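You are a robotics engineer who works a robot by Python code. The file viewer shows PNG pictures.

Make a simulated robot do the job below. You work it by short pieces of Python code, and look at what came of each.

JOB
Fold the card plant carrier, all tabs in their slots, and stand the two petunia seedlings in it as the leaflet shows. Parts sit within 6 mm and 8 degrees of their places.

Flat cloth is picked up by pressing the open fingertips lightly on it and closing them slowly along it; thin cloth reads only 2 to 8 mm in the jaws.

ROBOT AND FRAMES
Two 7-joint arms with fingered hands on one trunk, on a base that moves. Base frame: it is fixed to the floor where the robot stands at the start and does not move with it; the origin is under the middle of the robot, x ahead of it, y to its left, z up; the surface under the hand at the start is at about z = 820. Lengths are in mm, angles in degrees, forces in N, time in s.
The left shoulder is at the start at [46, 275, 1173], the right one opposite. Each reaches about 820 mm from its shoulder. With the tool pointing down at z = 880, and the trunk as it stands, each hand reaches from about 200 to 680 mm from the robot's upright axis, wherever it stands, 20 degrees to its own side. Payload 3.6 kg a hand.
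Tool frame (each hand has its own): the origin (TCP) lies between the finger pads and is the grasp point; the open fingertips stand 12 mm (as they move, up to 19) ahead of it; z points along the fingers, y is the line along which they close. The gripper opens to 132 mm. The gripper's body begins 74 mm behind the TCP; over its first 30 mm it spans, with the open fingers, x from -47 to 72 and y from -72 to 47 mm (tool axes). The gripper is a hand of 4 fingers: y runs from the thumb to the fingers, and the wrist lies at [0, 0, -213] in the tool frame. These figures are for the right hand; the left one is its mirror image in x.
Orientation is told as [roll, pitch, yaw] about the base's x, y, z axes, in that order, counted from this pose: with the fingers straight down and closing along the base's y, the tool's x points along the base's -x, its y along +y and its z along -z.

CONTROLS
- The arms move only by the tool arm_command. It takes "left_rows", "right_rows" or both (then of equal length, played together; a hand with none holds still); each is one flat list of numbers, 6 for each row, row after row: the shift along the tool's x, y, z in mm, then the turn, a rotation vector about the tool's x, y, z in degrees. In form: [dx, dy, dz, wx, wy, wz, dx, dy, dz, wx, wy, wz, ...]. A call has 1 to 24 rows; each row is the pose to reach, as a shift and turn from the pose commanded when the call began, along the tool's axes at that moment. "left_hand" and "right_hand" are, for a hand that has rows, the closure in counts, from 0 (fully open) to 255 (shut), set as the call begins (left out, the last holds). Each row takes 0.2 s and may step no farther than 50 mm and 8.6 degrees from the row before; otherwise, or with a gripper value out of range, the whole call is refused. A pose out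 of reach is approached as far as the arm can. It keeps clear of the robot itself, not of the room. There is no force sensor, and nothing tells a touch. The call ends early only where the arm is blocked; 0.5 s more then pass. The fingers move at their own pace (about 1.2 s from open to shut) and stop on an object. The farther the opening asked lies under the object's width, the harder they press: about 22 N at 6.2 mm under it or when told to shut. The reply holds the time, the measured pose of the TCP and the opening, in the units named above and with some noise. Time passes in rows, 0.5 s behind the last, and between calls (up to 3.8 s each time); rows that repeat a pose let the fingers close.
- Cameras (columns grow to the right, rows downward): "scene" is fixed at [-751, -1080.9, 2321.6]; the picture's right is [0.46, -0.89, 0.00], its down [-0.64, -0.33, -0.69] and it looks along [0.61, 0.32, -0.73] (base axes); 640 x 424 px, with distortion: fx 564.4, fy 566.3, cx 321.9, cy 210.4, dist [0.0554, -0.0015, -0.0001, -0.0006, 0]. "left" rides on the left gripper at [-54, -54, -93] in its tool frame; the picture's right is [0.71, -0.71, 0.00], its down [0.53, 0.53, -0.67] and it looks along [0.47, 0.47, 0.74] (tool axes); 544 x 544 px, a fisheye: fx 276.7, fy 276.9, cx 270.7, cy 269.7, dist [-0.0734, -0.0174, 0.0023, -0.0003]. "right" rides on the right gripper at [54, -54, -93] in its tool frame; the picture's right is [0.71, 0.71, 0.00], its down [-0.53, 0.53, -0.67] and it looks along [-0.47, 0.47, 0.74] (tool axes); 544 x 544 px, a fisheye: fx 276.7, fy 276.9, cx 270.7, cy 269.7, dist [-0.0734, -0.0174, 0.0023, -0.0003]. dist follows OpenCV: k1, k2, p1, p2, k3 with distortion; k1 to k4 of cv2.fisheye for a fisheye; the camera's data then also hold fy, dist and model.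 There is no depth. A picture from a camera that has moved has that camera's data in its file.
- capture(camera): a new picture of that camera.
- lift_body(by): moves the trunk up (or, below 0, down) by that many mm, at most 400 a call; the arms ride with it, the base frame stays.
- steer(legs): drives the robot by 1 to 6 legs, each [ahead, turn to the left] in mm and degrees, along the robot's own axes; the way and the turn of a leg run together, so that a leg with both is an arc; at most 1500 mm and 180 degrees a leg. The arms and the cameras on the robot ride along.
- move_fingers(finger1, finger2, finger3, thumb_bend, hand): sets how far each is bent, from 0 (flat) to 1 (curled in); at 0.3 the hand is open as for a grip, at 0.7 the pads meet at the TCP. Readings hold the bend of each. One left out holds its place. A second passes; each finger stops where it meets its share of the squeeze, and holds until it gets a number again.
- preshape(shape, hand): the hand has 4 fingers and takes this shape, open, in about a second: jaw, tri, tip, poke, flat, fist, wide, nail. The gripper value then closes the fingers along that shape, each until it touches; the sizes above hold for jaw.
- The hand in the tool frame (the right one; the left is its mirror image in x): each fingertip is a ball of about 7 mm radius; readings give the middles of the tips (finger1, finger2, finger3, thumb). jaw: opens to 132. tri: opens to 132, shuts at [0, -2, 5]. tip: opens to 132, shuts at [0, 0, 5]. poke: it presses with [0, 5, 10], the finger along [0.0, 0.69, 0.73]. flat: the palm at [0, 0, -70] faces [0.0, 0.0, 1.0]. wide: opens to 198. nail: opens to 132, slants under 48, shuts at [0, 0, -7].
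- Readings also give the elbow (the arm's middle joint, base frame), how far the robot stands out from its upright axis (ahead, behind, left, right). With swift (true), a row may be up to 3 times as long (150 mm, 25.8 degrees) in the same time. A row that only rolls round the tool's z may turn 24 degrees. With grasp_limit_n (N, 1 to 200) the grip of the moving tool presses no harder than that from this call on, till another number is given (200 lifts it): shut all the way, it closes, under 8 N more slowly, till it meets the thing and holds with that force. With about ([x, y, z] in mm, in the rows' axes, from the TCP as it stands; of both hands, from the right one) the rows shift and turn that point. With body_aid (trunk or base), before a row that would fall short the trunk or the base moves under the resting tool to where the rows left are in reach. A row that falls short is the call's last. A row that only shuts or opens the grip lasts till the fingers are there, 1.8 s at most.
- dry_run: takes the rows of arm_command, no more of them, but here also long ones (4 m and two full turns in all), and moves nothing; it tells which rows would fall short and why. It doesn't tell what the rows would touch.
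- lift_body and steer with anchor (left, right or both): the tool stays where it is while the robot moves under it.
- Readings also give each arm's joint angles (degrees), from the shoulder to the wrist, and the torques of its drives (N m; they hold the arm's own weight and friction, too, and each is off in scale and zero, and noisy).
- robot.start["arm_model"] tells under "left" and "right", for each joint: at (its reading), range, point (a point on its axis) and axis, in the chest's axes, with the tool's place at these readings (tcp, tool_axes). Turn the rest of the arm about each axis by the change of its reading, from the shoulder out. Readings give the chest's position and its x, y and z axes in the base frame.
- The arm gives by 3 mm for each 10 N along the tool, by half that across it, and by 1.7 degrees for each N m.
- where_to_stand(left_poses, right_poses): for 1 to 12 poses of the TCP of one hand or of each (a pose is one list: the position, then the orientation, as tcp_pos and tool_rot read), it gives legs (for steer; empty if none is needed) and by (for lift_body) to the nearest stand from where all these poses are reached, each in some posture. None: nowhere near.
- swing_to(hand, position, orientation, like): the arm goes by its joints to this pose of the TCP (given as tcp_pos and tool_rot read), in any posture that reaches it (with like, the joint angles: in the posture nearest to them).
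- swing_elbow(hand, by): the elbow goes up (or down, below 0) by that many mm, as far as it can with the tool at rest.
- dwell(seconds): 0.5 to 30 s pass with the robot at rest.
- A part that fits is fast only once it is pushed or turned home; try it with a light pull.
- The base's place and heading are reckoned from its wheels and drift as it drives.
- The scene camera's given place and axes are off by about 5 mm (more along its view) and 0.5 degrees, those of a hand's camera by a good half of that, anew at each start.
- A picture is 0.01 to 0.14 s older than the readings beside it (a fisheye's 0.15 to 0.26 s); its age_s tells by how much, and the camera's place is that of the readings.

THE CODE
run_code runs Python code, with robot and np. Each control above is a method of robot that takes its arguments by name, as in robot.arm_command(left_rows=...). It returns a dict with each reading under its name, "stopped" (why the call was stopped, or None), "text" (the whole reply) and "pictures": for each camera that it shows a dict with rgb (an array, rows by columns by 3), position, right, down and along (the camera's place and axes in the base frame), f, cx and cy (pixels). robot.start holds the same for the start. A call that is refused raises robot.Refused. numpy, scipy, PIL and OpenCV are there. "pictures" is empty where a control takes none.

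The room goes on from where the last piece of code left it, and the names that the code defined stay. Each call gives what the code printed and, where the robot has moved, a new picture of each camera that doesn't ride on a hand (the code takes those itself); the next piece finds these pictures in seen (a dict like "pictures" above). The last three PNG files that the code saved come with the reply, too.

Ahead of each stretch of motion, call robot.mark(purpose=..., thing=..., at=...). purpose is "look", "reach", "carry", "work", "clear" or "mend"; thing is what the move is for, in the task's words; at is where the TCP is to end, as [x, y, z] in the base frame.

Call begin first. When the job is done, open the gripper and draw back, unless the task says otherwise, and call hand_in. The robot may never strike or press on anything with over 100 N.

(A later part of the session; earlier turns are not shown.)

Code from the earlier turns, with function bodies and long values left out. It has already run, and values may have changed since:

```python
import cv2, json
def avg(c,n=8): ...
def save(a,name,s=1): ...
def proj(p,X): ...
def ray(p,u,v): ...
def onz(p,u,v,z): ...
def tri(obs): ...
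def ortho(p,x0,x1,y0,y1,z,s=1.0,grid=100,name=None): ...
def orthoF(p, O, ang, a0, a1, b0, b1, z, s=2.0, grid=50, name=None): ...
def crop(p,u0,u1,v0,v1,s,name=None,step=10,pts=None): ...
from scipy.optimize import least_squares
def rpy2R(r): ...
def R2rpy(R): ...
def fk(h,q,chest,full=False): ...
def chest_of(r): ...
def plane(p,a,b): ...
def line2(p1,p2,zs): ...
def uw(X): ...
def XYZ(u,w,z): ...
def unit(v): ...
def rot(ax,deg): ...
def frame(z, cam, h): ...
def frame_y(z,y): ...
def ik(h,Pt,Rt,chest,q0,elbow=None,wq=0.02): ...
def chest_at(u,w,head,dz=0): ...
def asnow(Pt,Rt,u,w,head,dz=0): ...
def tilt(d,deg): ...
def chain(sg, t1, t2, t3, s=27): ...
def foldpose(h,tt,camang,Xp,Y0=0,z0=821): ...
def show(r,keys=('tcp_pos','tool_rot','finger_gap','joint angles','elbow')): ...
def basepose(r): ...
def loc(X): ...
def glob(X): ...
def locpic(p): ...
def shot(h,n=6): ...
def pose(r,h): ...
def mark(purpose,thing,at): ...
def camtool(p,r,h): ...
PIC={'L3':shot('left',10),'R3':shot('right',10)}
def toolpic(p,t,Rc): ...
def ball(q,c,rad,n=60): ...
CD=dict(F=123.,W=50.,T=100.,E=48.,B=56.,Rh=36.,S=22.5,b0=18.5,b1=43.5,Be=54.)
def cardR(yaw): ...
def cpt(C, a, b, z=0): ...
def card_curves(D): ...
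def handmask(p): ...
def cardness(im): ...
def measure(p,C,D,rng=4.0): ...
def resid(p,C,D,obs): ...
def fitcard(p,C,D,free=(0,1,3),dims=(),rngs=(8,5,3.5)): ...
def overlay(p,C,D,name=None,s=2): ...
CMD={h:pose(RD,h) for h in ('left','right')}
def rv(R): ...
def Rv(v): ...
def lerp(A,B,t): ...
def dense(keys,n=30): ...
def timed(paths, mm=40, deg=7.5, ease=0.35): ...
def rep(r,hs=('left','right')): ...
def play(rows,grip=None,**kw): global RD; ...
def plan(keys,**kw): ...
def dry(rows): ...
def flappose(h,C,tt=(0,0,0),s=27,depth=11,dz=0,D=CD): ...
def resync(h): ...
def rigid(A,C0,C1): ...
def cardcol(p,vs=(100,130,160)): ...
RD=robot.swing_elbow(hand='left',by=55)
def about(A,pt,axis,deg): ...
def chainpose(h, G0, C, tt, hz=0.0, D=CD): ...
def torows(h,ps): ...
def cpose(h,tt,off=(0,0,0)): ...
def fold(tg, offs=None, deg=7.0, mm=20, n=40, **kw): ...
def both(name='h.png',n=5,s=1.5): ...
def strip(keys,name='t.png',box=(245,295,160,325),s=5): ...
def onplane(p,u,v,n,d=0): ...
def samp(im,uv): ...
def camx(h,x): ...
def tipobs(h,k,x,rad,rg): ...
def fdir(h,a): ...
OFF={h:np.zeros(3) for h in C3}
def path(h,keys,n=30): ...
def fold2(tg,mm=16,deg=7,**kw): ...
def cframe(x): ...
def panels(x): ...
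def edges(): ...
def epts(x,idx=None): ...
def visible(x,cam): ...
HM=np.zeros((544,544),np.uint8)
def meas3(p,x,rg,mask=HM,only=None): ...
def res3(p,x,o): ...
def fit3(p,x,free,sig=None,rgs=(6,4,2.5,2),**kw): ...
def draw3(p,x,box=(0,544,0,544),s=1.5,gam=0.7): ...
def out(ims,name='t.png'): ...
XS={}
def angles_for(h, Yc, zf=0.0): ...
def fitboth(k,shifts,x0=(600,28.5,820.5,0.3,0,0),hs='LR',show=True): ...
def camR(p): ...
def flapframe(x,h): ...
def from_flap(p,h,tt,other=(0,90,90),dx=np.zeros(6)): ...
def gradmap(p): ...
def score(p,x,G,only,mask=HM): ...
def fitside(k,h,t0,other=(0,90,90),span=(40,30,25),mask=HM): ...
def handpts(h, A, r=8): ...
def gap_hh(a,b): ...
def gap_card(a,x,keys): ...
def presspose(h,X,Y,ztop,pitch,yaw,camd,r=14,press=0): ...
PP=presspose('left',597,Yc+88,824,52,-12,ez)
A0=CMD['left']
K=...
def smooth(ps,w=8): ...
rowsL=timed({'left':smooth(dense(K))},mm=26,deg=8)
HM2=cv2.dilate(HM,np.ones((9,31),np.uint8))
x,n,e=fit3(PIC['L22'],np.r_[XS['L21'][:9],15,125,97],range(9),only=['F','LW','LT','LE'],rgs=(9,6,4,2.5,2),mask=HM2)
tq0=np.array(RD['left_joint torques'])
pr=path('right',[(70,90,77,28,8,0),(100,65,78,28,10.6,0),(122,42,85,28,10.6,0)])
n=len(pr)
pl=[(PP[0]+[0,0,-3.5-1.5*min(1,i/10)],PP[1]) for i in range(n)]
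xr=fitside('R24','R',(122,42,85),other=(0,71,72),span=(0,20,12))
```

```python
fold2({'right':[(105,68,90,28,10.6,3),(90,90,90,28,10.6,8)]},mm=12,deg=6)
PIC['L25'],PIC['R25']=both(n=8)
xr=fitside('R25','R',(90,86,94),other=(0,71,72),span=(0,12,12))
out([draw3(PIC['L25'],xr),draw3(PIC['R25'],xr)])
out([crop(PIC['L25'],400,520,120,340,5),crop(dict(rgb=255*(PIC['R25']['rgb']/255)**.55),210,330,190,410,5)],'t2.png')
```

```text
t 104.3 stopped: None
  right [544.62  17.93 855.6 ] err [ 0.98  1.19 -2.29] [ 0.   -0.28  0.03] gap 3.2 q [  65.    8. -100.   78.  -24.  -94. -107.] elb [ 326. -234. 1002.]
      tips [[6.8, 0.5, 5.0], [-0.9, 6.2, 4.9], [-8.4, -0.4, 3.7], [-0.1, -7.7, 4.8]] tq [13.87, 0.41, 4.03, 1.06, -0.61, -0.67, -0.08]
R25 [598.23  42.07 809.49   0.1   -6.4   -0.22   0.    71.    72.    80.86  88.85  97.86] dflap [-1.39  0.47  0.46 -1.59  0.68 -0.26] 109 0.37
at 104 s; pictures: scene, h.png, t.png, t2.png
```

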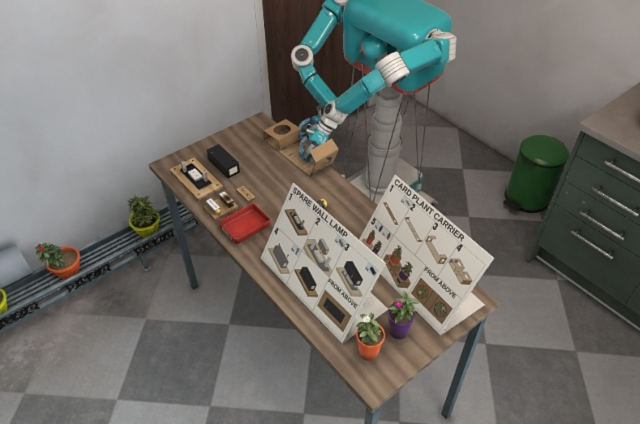

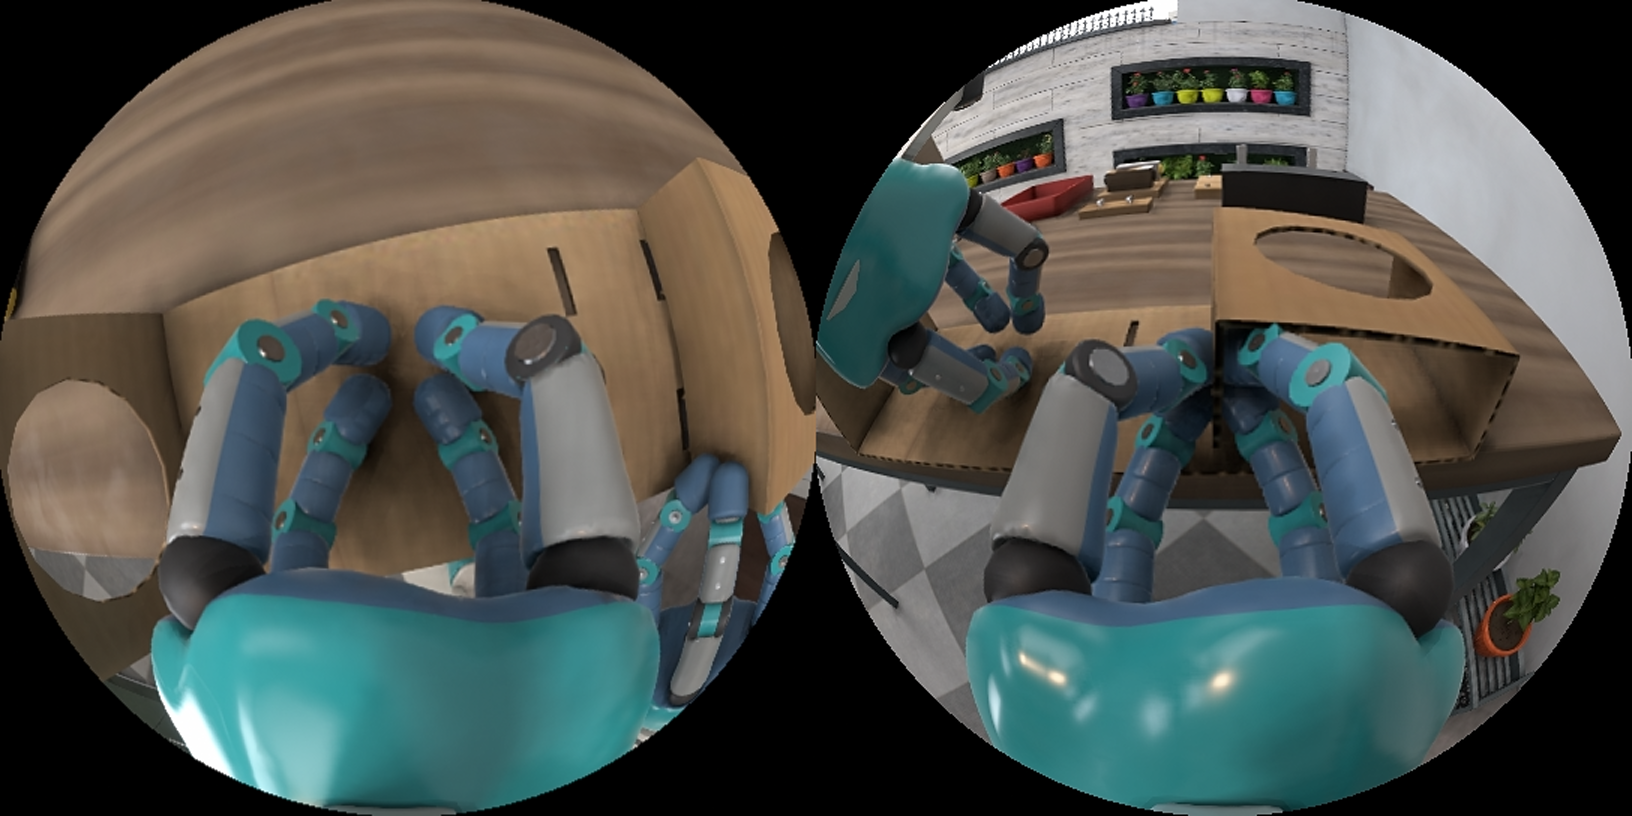

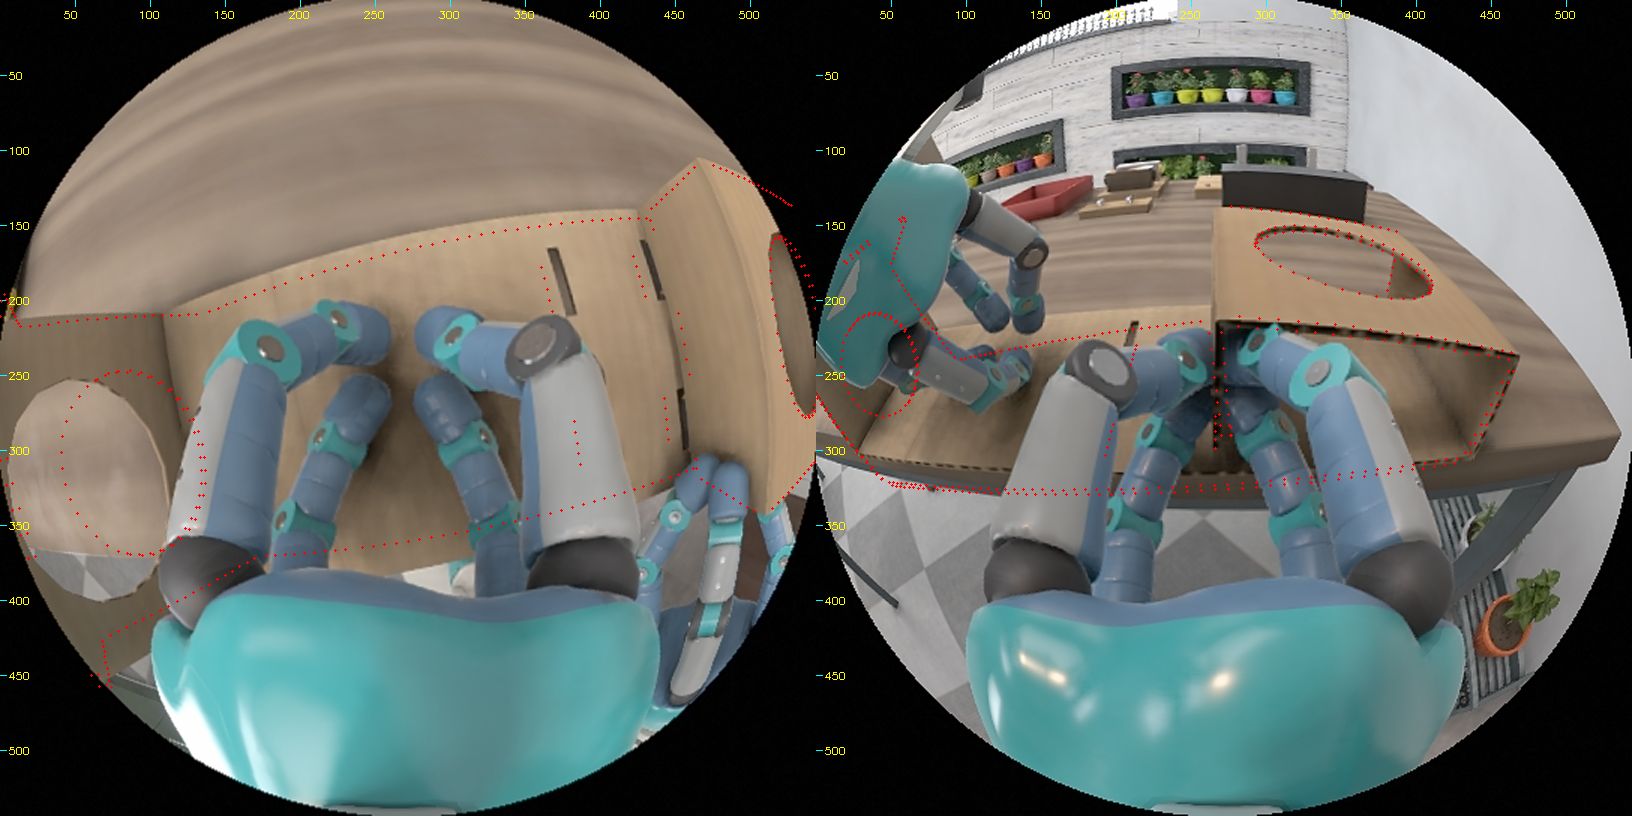

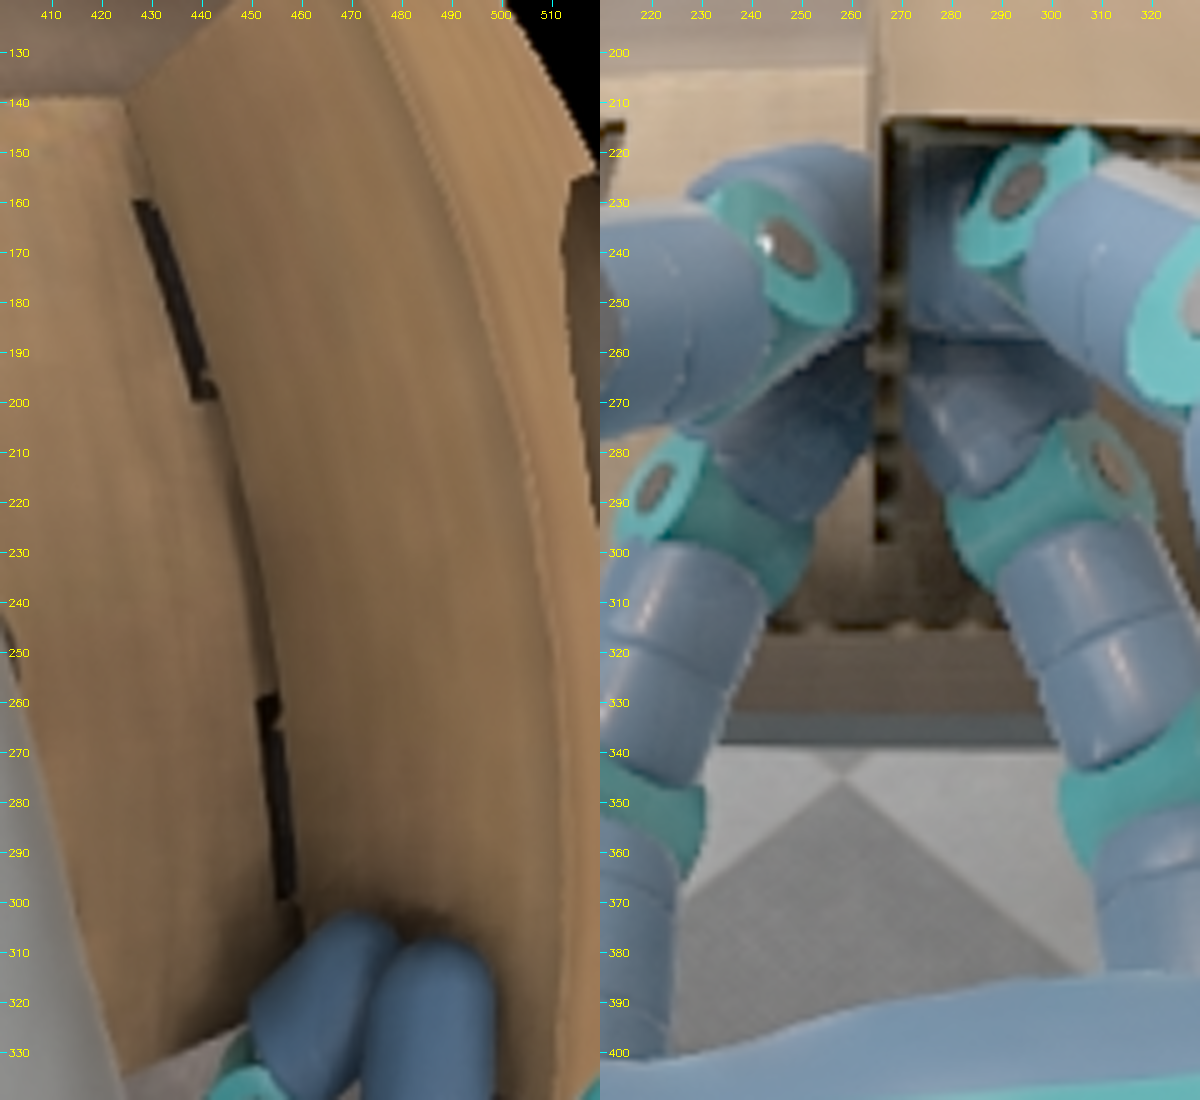

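```python
def fitjoint(pics,x0s,ang,free,only,rgs=(6,4,3,2,2),masks=None,sa=6):
    n=len(pics);ang=np.array(ang,float);y0=np.r_[np.ravel(x0s),ang[free]];y=y0.copy();sig=np.r_[np.tile([5,5,3,1.5,1,1],n),[sa]*len(free)]
    def st(y,i): a=ang.copy();a[free]=y[6*n:];return np.r_[y[6*i:6*i+6],a]
    for rg in rgs:
        os_=[meas3(p,st(y,i),rg,only=only,mask=masks[i] if masks else HM) for i,p in enumerate(pics)]
        s=least_squares(lambda y:np.concatenate([res3(p,st(y,i),os_[i]) for i,p in enumerate(pics)]+[(y-y0)/sig*0.5]),y,loss='cauchy',f_scale=max(.4,rg/5));y=s.x
    xs=[st(y,i) for i in range(n)]
    for x,o in zip(xs,os_): print(x,len(o))
    print('med',round(np.median(np.abs(s.fun)),2));return xs
def tabgap(x,h):
    pn,eb=panels(x);O,Rc=cframe(x);p,d,n,L=pn[h+'E'];q=Rc.T@(p+L*d-O);return q[1],q[2]-1.5
xs=fitjoint([PIC['L25'],PIC['R25']],[[600,41,823,0.5,0,0],[599,39,821,0.3,0,0]],[0,71,72,88,86,97],[3,4,5],['F','RW','RT','RE'])
print(tabgap(xs[0],'R'))
out([draw3(PIC['L25'],xs[0]),draw3(PIC['R25'],xs[1])])
out([draw3(PIC['L25'],xs[0],(350,530,100,340),4),draw3(PIC['R25'],xs[1],(190,370,130,370),4,0.55)],'t2.png')
```

```text
[598.36  42.64 823.6    1.03  -0.8    0.16   0.    71.    72.    88.59  87.07  92.59] 80
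[596.03  41.34 823.3    1.65  -0.09   0.8    0.    71.    72.    88.59  87.07  92.59] 130
med 0.17
(np.float64(-21.34296739521022), np.float64(7.986692189729949))
at 104 s; pictures: t.png, t2.png
```

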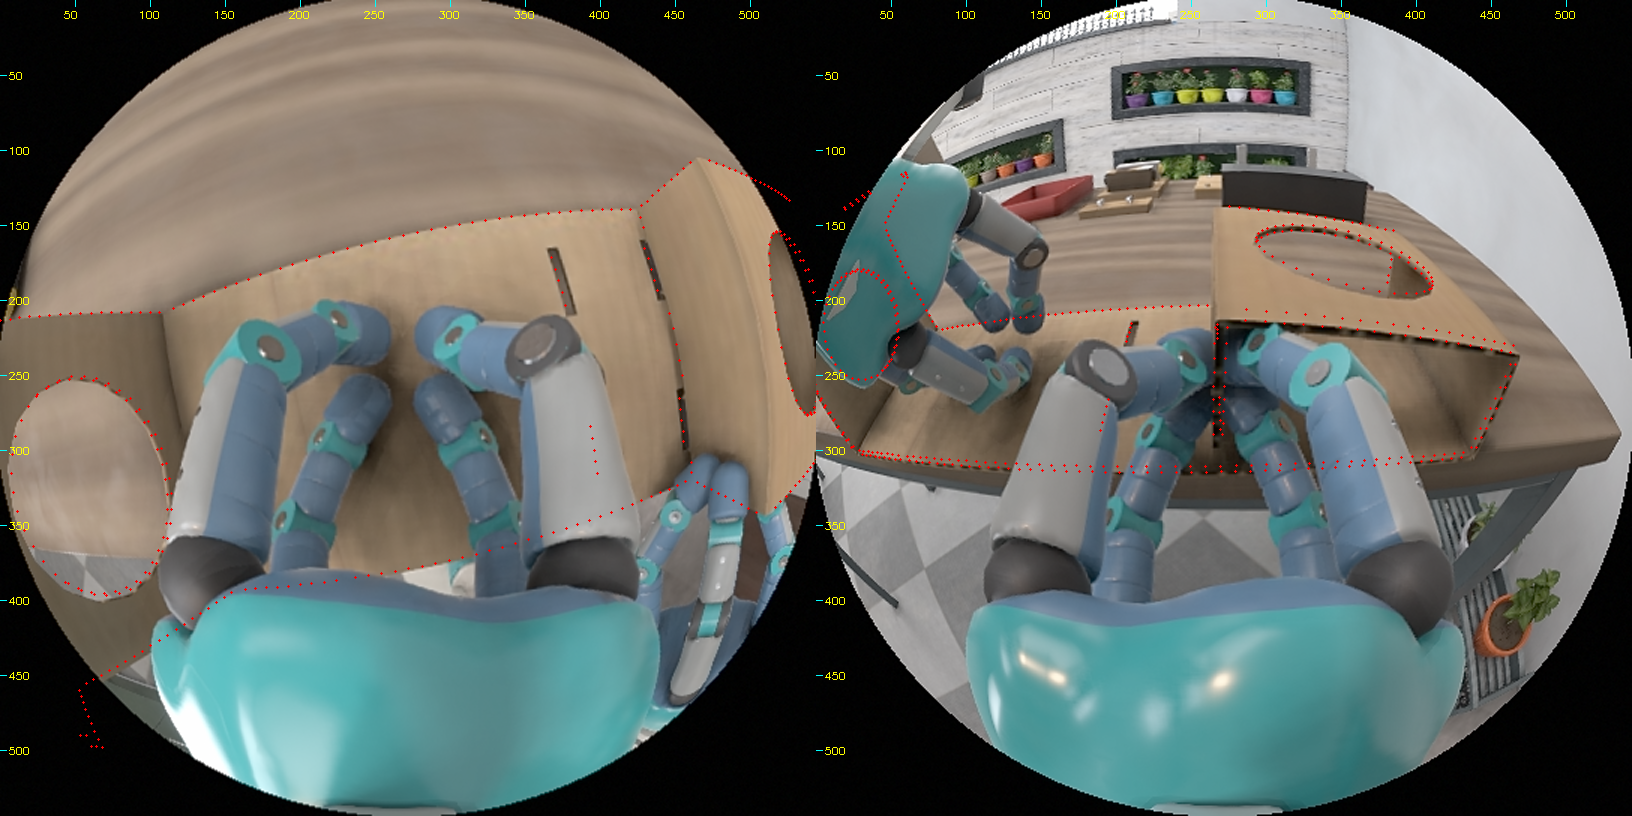

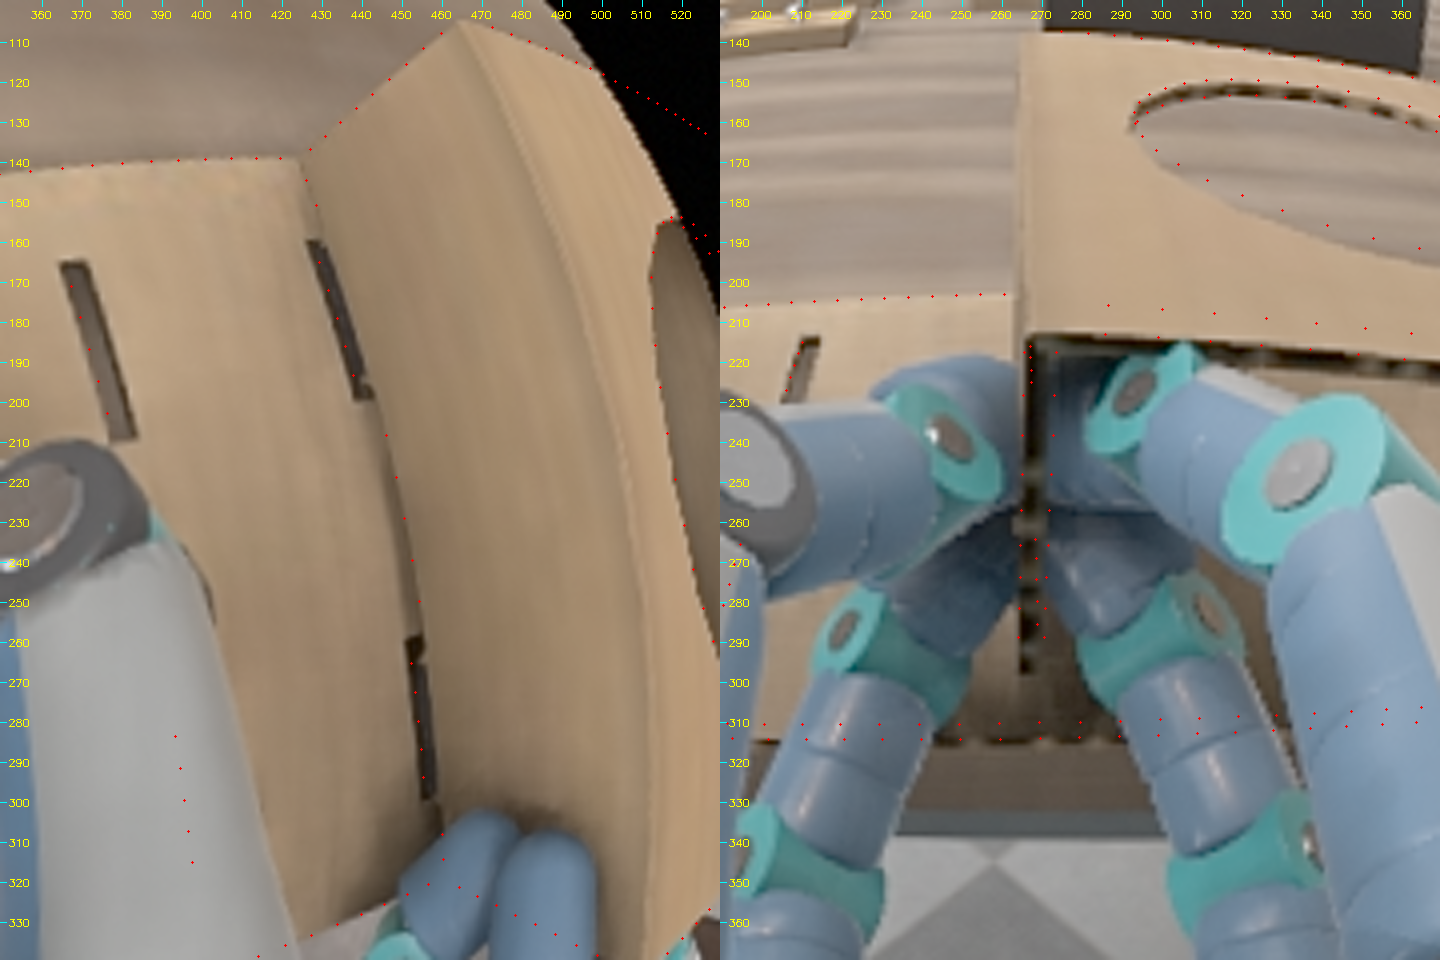

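```python
def floorview(p,x,a0,a1,b0,b1,zn=1.5,s=8,gam=0.7):
    O,Rc=cframe(x);A,B=np.meshgrid(a1-np.arange(int((a1-a0)*s))/s,b1-np.arange(int((b1-b0)*s))/s)
    uv=proj(p,O+A[...,None]*Rc[:,1]+B[...,None]*Rc[:,0]+zn*Rc[:,2]).astype(np.float32)
    raw=cv2.remap(p['rgb'].astype(np.float32),uv[...,0],uv[...,1],cv2.INTER_CUBIC)
    im=np.clip(255*(np.clip(raw,0,255)/255)**gam,0,255).astype(np.uint8).copy()
    for a in range(int(np.ceil(a0/5))*5,int(a1),5):
        c=int((a1-a)*s);cv2.line(im,(c,0),(c,8),(0,255,255),1);cv2.putText(im,str(a),(c-10,20),0,0.35,(255,255,0),1)
    for b in range(int(np.ceil(b0/10))*10,int(b1),10): cv2.putText(im,str(b),(2,int((b1-b)*s)+3),0,0.35,(255,255,0),1)
    return im,raw,A[0],B[:,0]
def darkspan(raw,A,B,b0,b1,a0,a1):
    g=raw[(B>b0)&(B<b1)].mean((0,2));m=(A>a0)&(A<a1);g=g[m];a=A[m];lo=g.min();j=g.argmin()
    l=j
    while l>0 and g[l]<(lo+g[:5].mean())/2: l-=1
    r_=j
    while r_<len(g)-1 and g[r_]<(lo+g[-5:].mean())/2: r_+=1
    return round(a[l],2),round(a[r_],2),round((a[l]+a[r_])/2,2)
x23,n,e=fit3(PIC['L23'],np.r_[xs[0][:6],0,71,72,15,125,97],[0,1,2,3,4,5,7],only=['F','LW','LT']);print(x23,n,e)
ims=[]
for k,x in (('L23',x23),('L25',xs[0]),('R25',xs[1])):
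    im,raw,A,B=floorview(PIC[k],x,-35,33,-60,60,s=7);ims.append(im)
    print(k,'left far',darkspan(raw,A,B,28,38,14,30),'right far',darkspan(raw,A,B,28,38,-32,-15),'right near',darkspan(raw,A,B,-36,-26,-32,-15))
out(ims)
```

```text
[597.68  38.82 824.83   1.1   -0.37   0.17   0.    69.46  72.    15.   125.    97.  ] 136 0.11196302302043876
L23 left far (np.float64(25.71), np.float64(21.14), np.float64(23.43)) right far (np.float64(-18.57), np.float64(-23.29), np.float64(-20.93)) right near (np.float64(-18.86), np.float64(-23.14), np.float64(-21.0))
L25 left far (np.float64(23.14), np.float64(18.57), np.float64(20.86)) right far (np.float64(-20.86), np.float64(-25.43), np.float64(-23.14)) right near (np.float64(-21.14), np.float64(-25.57), np.float64(-23.36))
R25 left far (np.float64(23.0), np.float64(18.43), np.float64(20.71)) right far (np.float64(-21.0), np.float64(-23.29), np.float64(-22.14)) right near (np.float64(-19.57), np.float64(-26.14), np.float64(-22.86))
at 104 s; pictures: t.png
```

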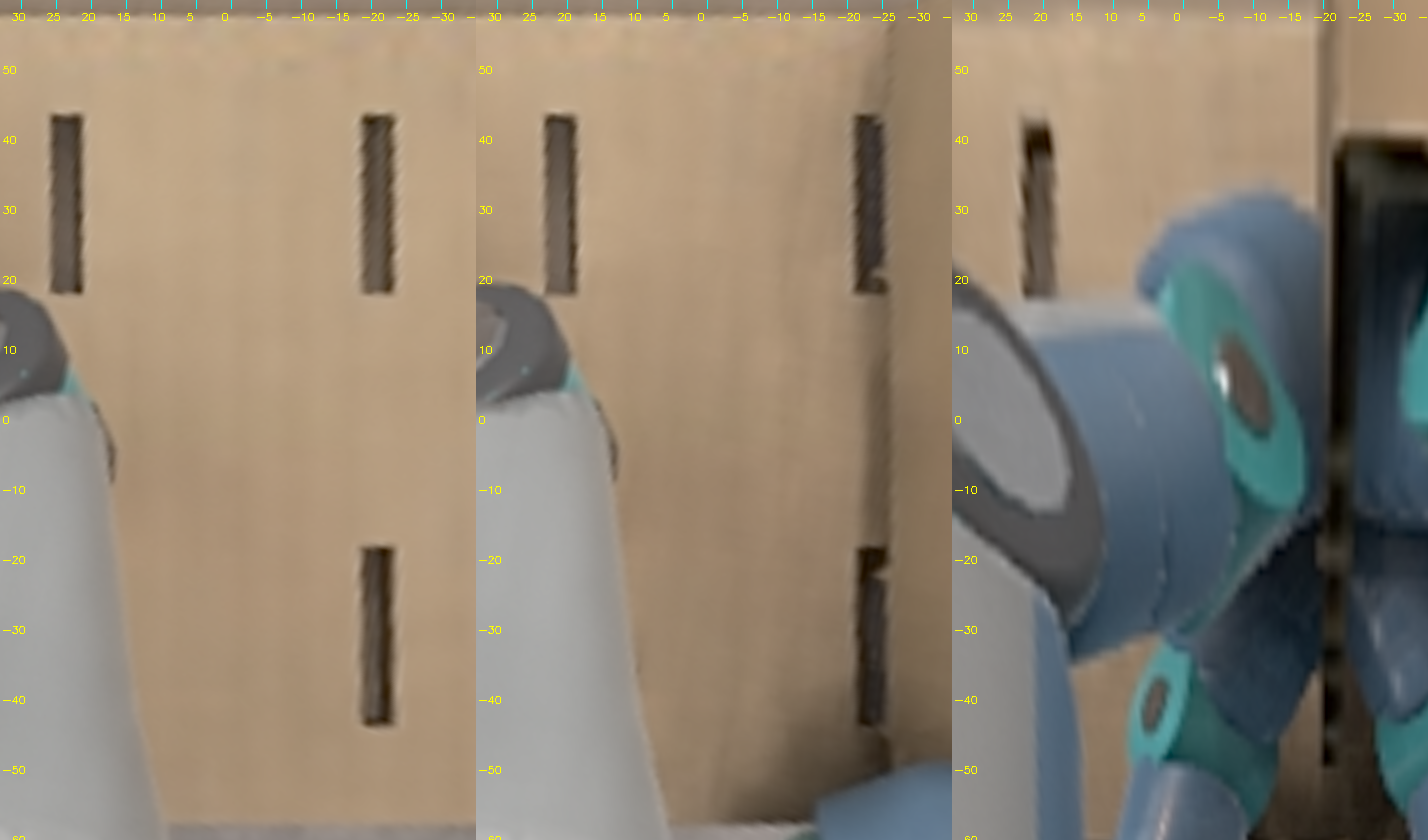

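```python
CD['S']=22.2;EG=edges();EK=np.array([e[0] for e in EG]);EV=np.array([e[1:5] for e in EG],float);EL=np.array([e[5]=='l' for e in EG])
def nudge(h,ds,**kw):
    P_,R_=CMD[h];ps=[(P_+np.array(d,float),R_) for d in ds];OFF[h]=OFF[h]+np.array(ds[-1],float);return play({h:ps},**kw)
nudge('right',[(0,-2,-1.5),(0,-2.8,-4)])
def check(k,x0s,ang,free,only,hs='LR',sg=-1):
    PIC['L'+k],PIC['R'+k]=shot('left',8),shot('right',8)
    xs=fitjoint([PIC[h+k] for h in hs],x0s,ang,free,only,rgs=(4,3,2,2));print(tabgap(xs[0],only[1][0]))
    ims=[]
    for h,x in zip(hs,xs):
        im,raw,A,B=floorview(PIC[h+k],x,-35,35,-62,60,s=7);ims.append(im)
        print(h,'left far',*darkspan(raw,A,B,28,38,14,30),'| right far',*darkspan(raw,A,B,28,38,-32,-15),'| right near',*darkspan(raw,A,B,-36,-26,-32,-15))
    out(ims);return xs
xs=check('26',[x[:6] for x in xs],[0,70,72,86,91,91],[3,4,5],['F','RW','RT','RE'])
```

```text
t 105.2 stopped: None
  right [543.52  12.93 851.3 ] err [-0.11 -1.01 -2.59] [ 0.   -0.28  0.13] gap 3.2 q [  64.    9. -100.   78.  -24.  -94. -107.] elb [ 323. -236.  998.]
      tips [[6.8, 0.5, 5.0], [-0.9, 6.2, 4.9], [-8.4, -0.4, 3.7], [-0.1, -7.7, 4.8]] tq [13.92, 0.53, 3.63, 1.4, -0.43, -0.58, -0.08]
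[598.09  43.   823.86   1.26  -0.21  -0.15   0.    70.    72.    84.07  93.17  88.73] 76
[594.76  42.2  821.73   1.62  -0.38   0.89   0.    70.    72.    84.07  93.17  88.73] 125
med 0.15
(np.float64(-23.201981657314697), np.float64(5.075294423320979))
L left far 22.86 18.43 20.64 | right far -21.29 -27.43 -24.36 | right near -21.71 -27.57 -24.64
R left far 24.14 19.57 21.86 | right far -20.29 -22.14 -21.21 | right near -23.86 -28.29 -26.07
at 105 s; pictures: scene, t.png
```

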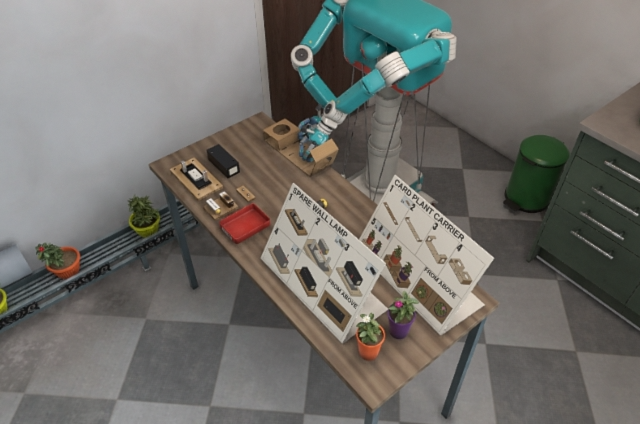

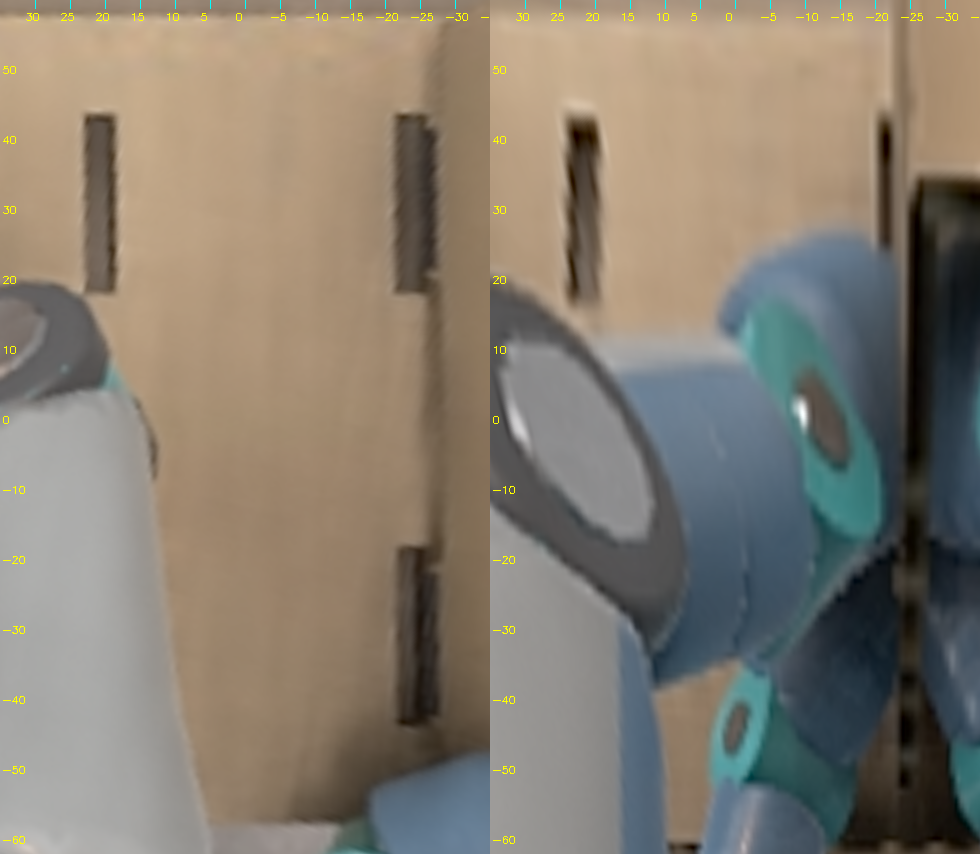

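```python
nudge('right',[(0,1.0,-0.5),(0,1.3,-1.6)])
xs=check('27',[x[:6] for x in xs],[0,70,72,86,93,89],[3,4,5],['F','RW','RT','RE'])
```

```text
t 106.1 stopped: None
  right [544.29  16.4  850.4 ] err [ 0.66  1.16 -1.89] [ 0.   -0.28  0.13] gap 3.2 q [  64.    8. -101.   77.  -24.  -94. -107.] elb [ 324. -234.  997.]
      tips [[6.8, 0.5, 5.0], [-0.9, 6.2, 4.9], [-8.4, -0.4, 3.7], [-0.1, -7.7, 4.8]] tq [13.76, -0.11, 3.57, 1.15, -0.46, -0.58, -0.05]
[598.23  42.94 823.81   1.28  -0.15  -0.1    0.    70.    72.    85.62  92.36  88.19] 69
[594.65  41.68 821.04   1.37  -0.53   1.09   0.    70.    72.    85.62  92.36  88.19] 122
med 0.17
(np.float64(-21.96406536149195), np.float64(3.898253733004333))
L left far 23.0 18.43 20.71 | right far -21.29 -25.0 -23.14 | right near -21.43 -25.29 -23.36
R left far 22.29 17.71 20.0 | right far -21.86 -26.71 -24.29 | right near -24.29 -28.14 -26.21
at 106 s; pictures: scene, t.png
```

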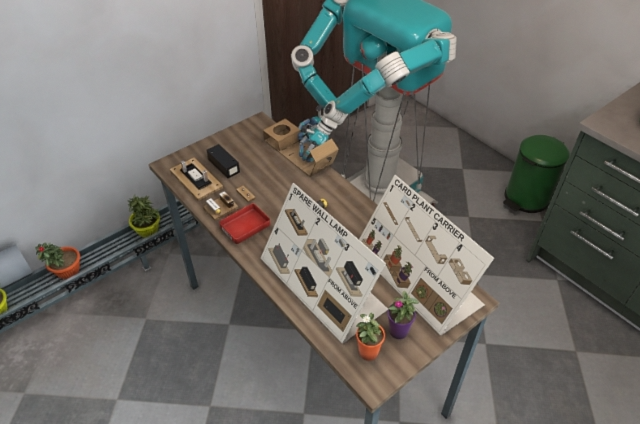

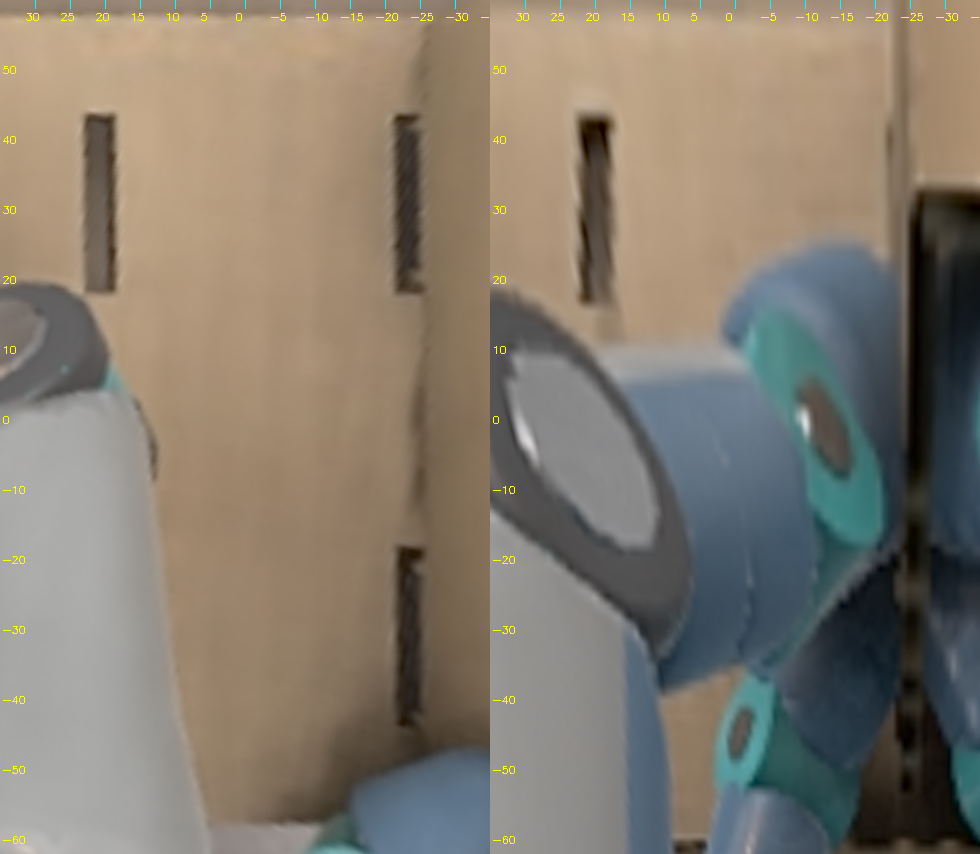

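```python
tq0=np.array(RD['right_joint torques'])
nudge('right',[(0,0,-1.5),(0,0,-3.2),(0,0,-4.5)])
print(np.array(RD['right_joint torques'])-tq0)
xs=check('28',[x[:6] for x in xs],[0,70,72,87,94,87],[3,4,5],['F','RW','RT','RE'])
out([crop(PIC['L28'],400,520,120,340,5),crop(dict(rgb=255*(PIC['R28']['rgb']/255)**.55),210,330,190,410,5)],'t2.png')
```

```text
t 107.2 stopped: None
  right [543.36  16.24 847.9 ] err [-0.27  1.    0.11] [-0.1  -0.28  0.03] gap 3.1 q [  64.    8. -101.   76.  -24.  -93. -107.] elb [ 323. -232.  996.]
      tips [[6.8, 0.5, 5.0], [-0.9, 6.2, 4.9], [-8.4, -0.4, 3.7], [-0.1, -7.7, 4.8]] tq [12.16, -0.01, 3.08, 1.08, -0.06, -0.17, 0.04]
[-1.6   0.1  -0.49 -0.07  0.4   0.41  0.09]
[598.11  42.94 823.85   1.47   0.28  -0.16   0.    70.    72.    86.83  93.21  89.67] 86
[597.05  41.16 821.1    0.71  -0.77  -0.33   0.    70.    72.    86.83  93.21  89.67] 138
med 0.15
(np.float64(-23.820779326249305), np.float64(0.25295028445595547))
L left far 22.86 18.29 20.57 | right far -21.14 -23.71 -22.43 | right near -21.29 -25.57 -23.43
R left far 25.0 20.29 22.64 | right far -19.86 -22.71 -21.29 | right near -16.71 -25.43 -21.07
at 107 s; pictures: scene, t.png, t2.png
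```

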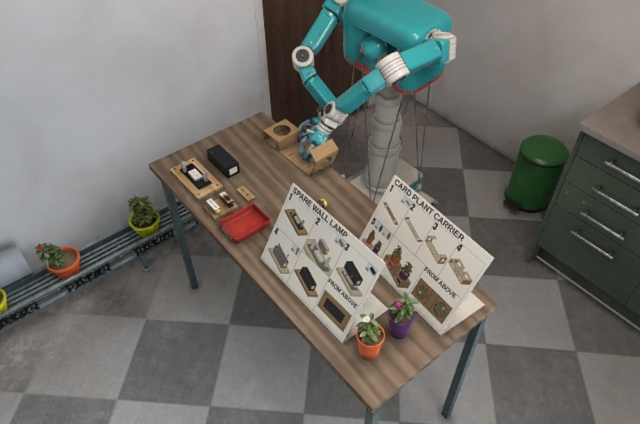

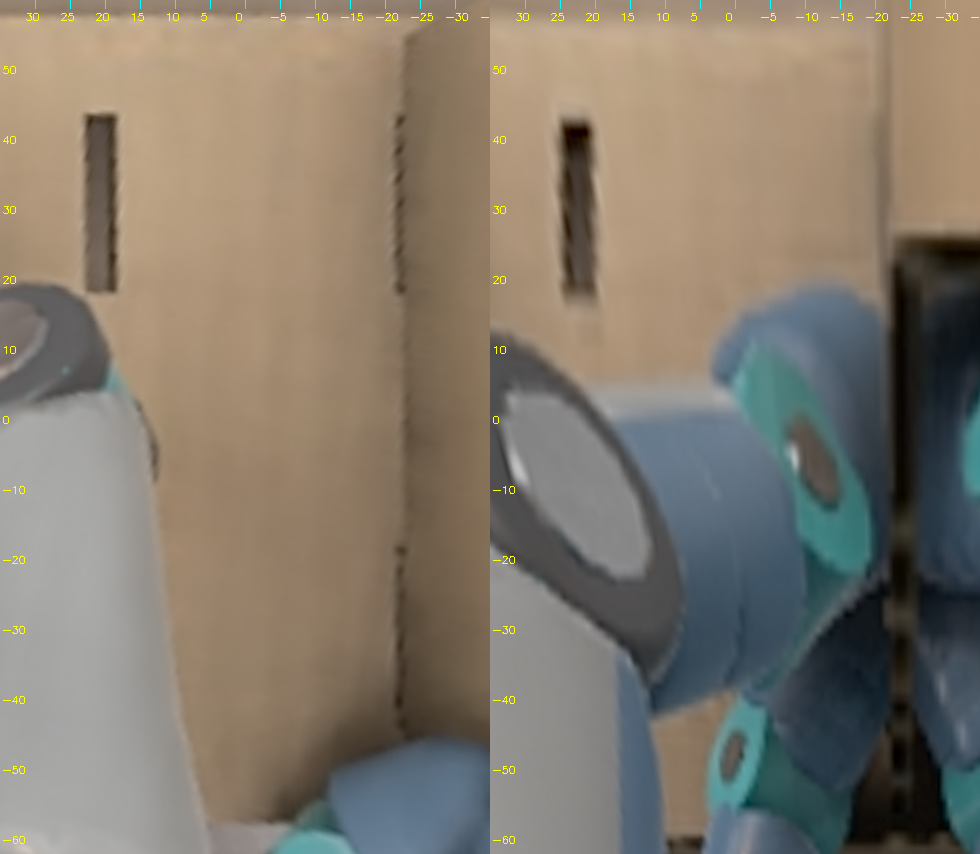

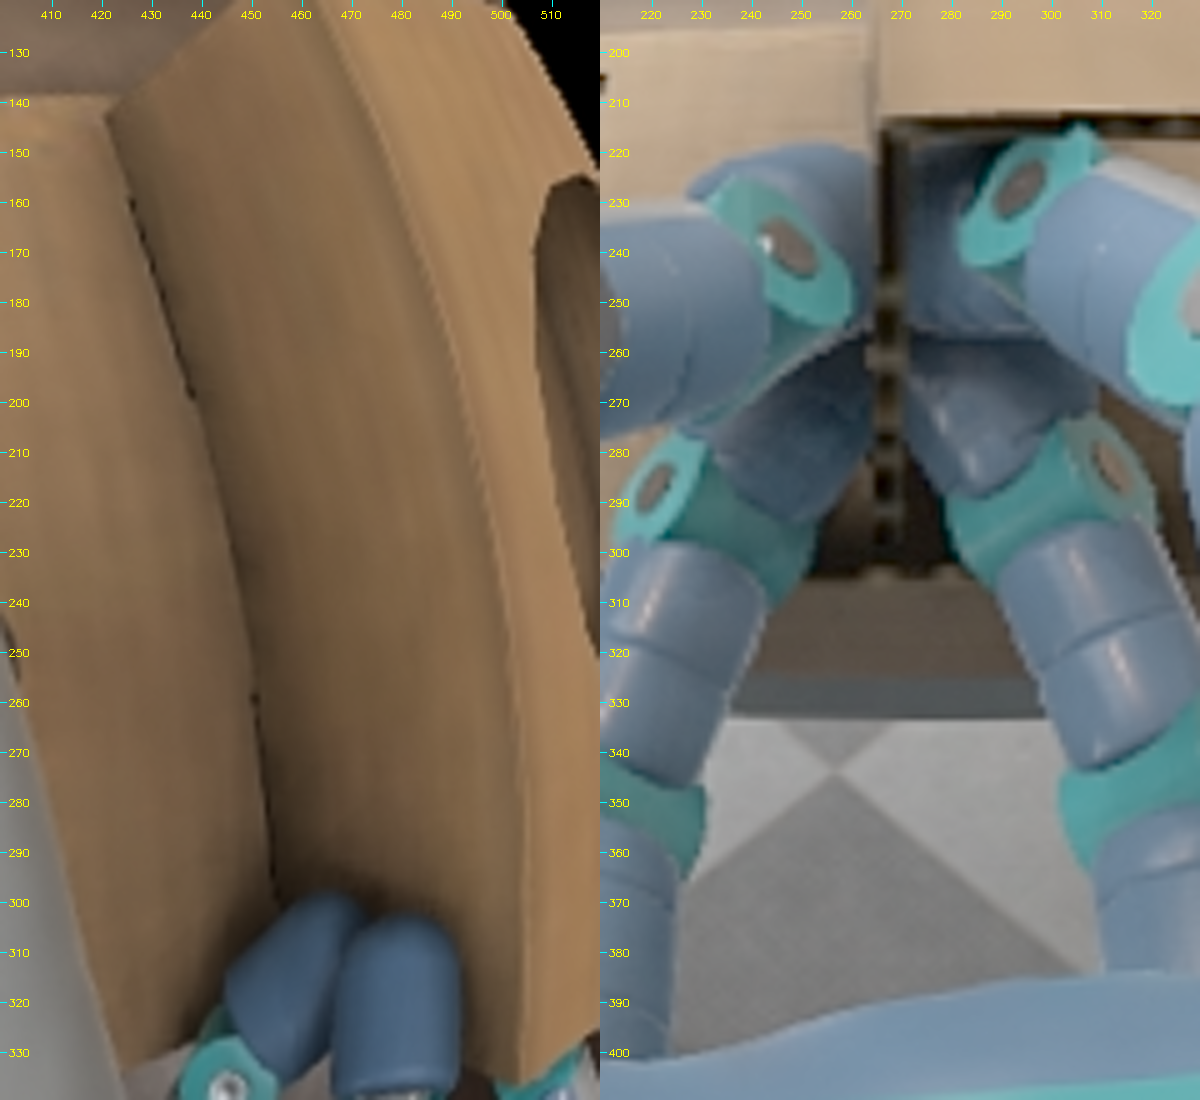

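```python
nudge('right',[(0,0,-1.2),(0,0,-2.2)]);print(np.array(RD['right_joint torques'])-tq0)
PIC['L29']=shot('left',8)
nudge('right',[(0,0,2),(0,0,4.5),(0,0,6)]);print(np.array(RD['right_joint torques'])-tq0)
xs=check('30',[x[:6] for x in xs],[0,70,72,87,93,89],[3,4,5],['F','RW','RT','RE'])
out([crop(PIC[k],400,520,120,340,4) for k in ('L28','L29','L30')],'t2.png')
```

```text
t 108.1 stopped: None
  right [543.4   16.15 847.8 ] err [-0.23  0.91  2.21] [-0.1  -0.49  0.15] gap 3.1 q [  64.    8. -101.   76.  -25.  -93. -106.] elb [ 323. -232.  997.]
      tips [[6.8, 0.5, 5.0], [-0.9, 6.2, 4.9], [-8.4, -0.4, 3.7], [-0.1, -7.7, 4.8]] tq [11.12, 0.74, 2.59, 0.68, 0.4, 0.22, 0.05]
[-2.64  0.85 -0.98 -0.47  0.86  0.8   0.1 ]
t 109.9 stopped: None
  right [544.31  15.5  850.3 ] err [ 0.68  0.26 -1.29] [-0.2  -0.21  0.16] gap 3.1 q [  64.    8. -100.   77.  -24.  -94. -107.] elb [ 322. -235.  998.]
      tips [[6.8, 0.5, 5.0], [-0.9, 6.2, 4.9], [-8.4, -0.4, 3.7], [-0.1, -7.7, 4.8]] tq [13.01, -0.13, 3.57, 1.0, -0.49, -0.5, 0.03]
[-0.75 -0.02  0.   -0.15 -0.03  0.08  0.08]
[598.17  42.53 823.76   1.45   0.32  -0.16   0.    70.    72.    87.03  91.58  90.18] 85
[597.76  39.64 820.93   0.96  -0.74  -0.45   0.    70.    72.    87.03  91.58  90.18] 143
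med 0.17
(np.float64(-22.90292584152894), np.float64(2.7694967382775086))
L left far 23.43 18.86 21.14 | right far -21.0 -23.57 -22.29 | right near -21.0 -23.86 -22.43
R left far 25.86 21.14 23.5 | right far -18.71 -21.57 -20.14 | right near -22.14 -25.57 -23.86
at 110 s; pictures: scene, t.png, t2.png
```

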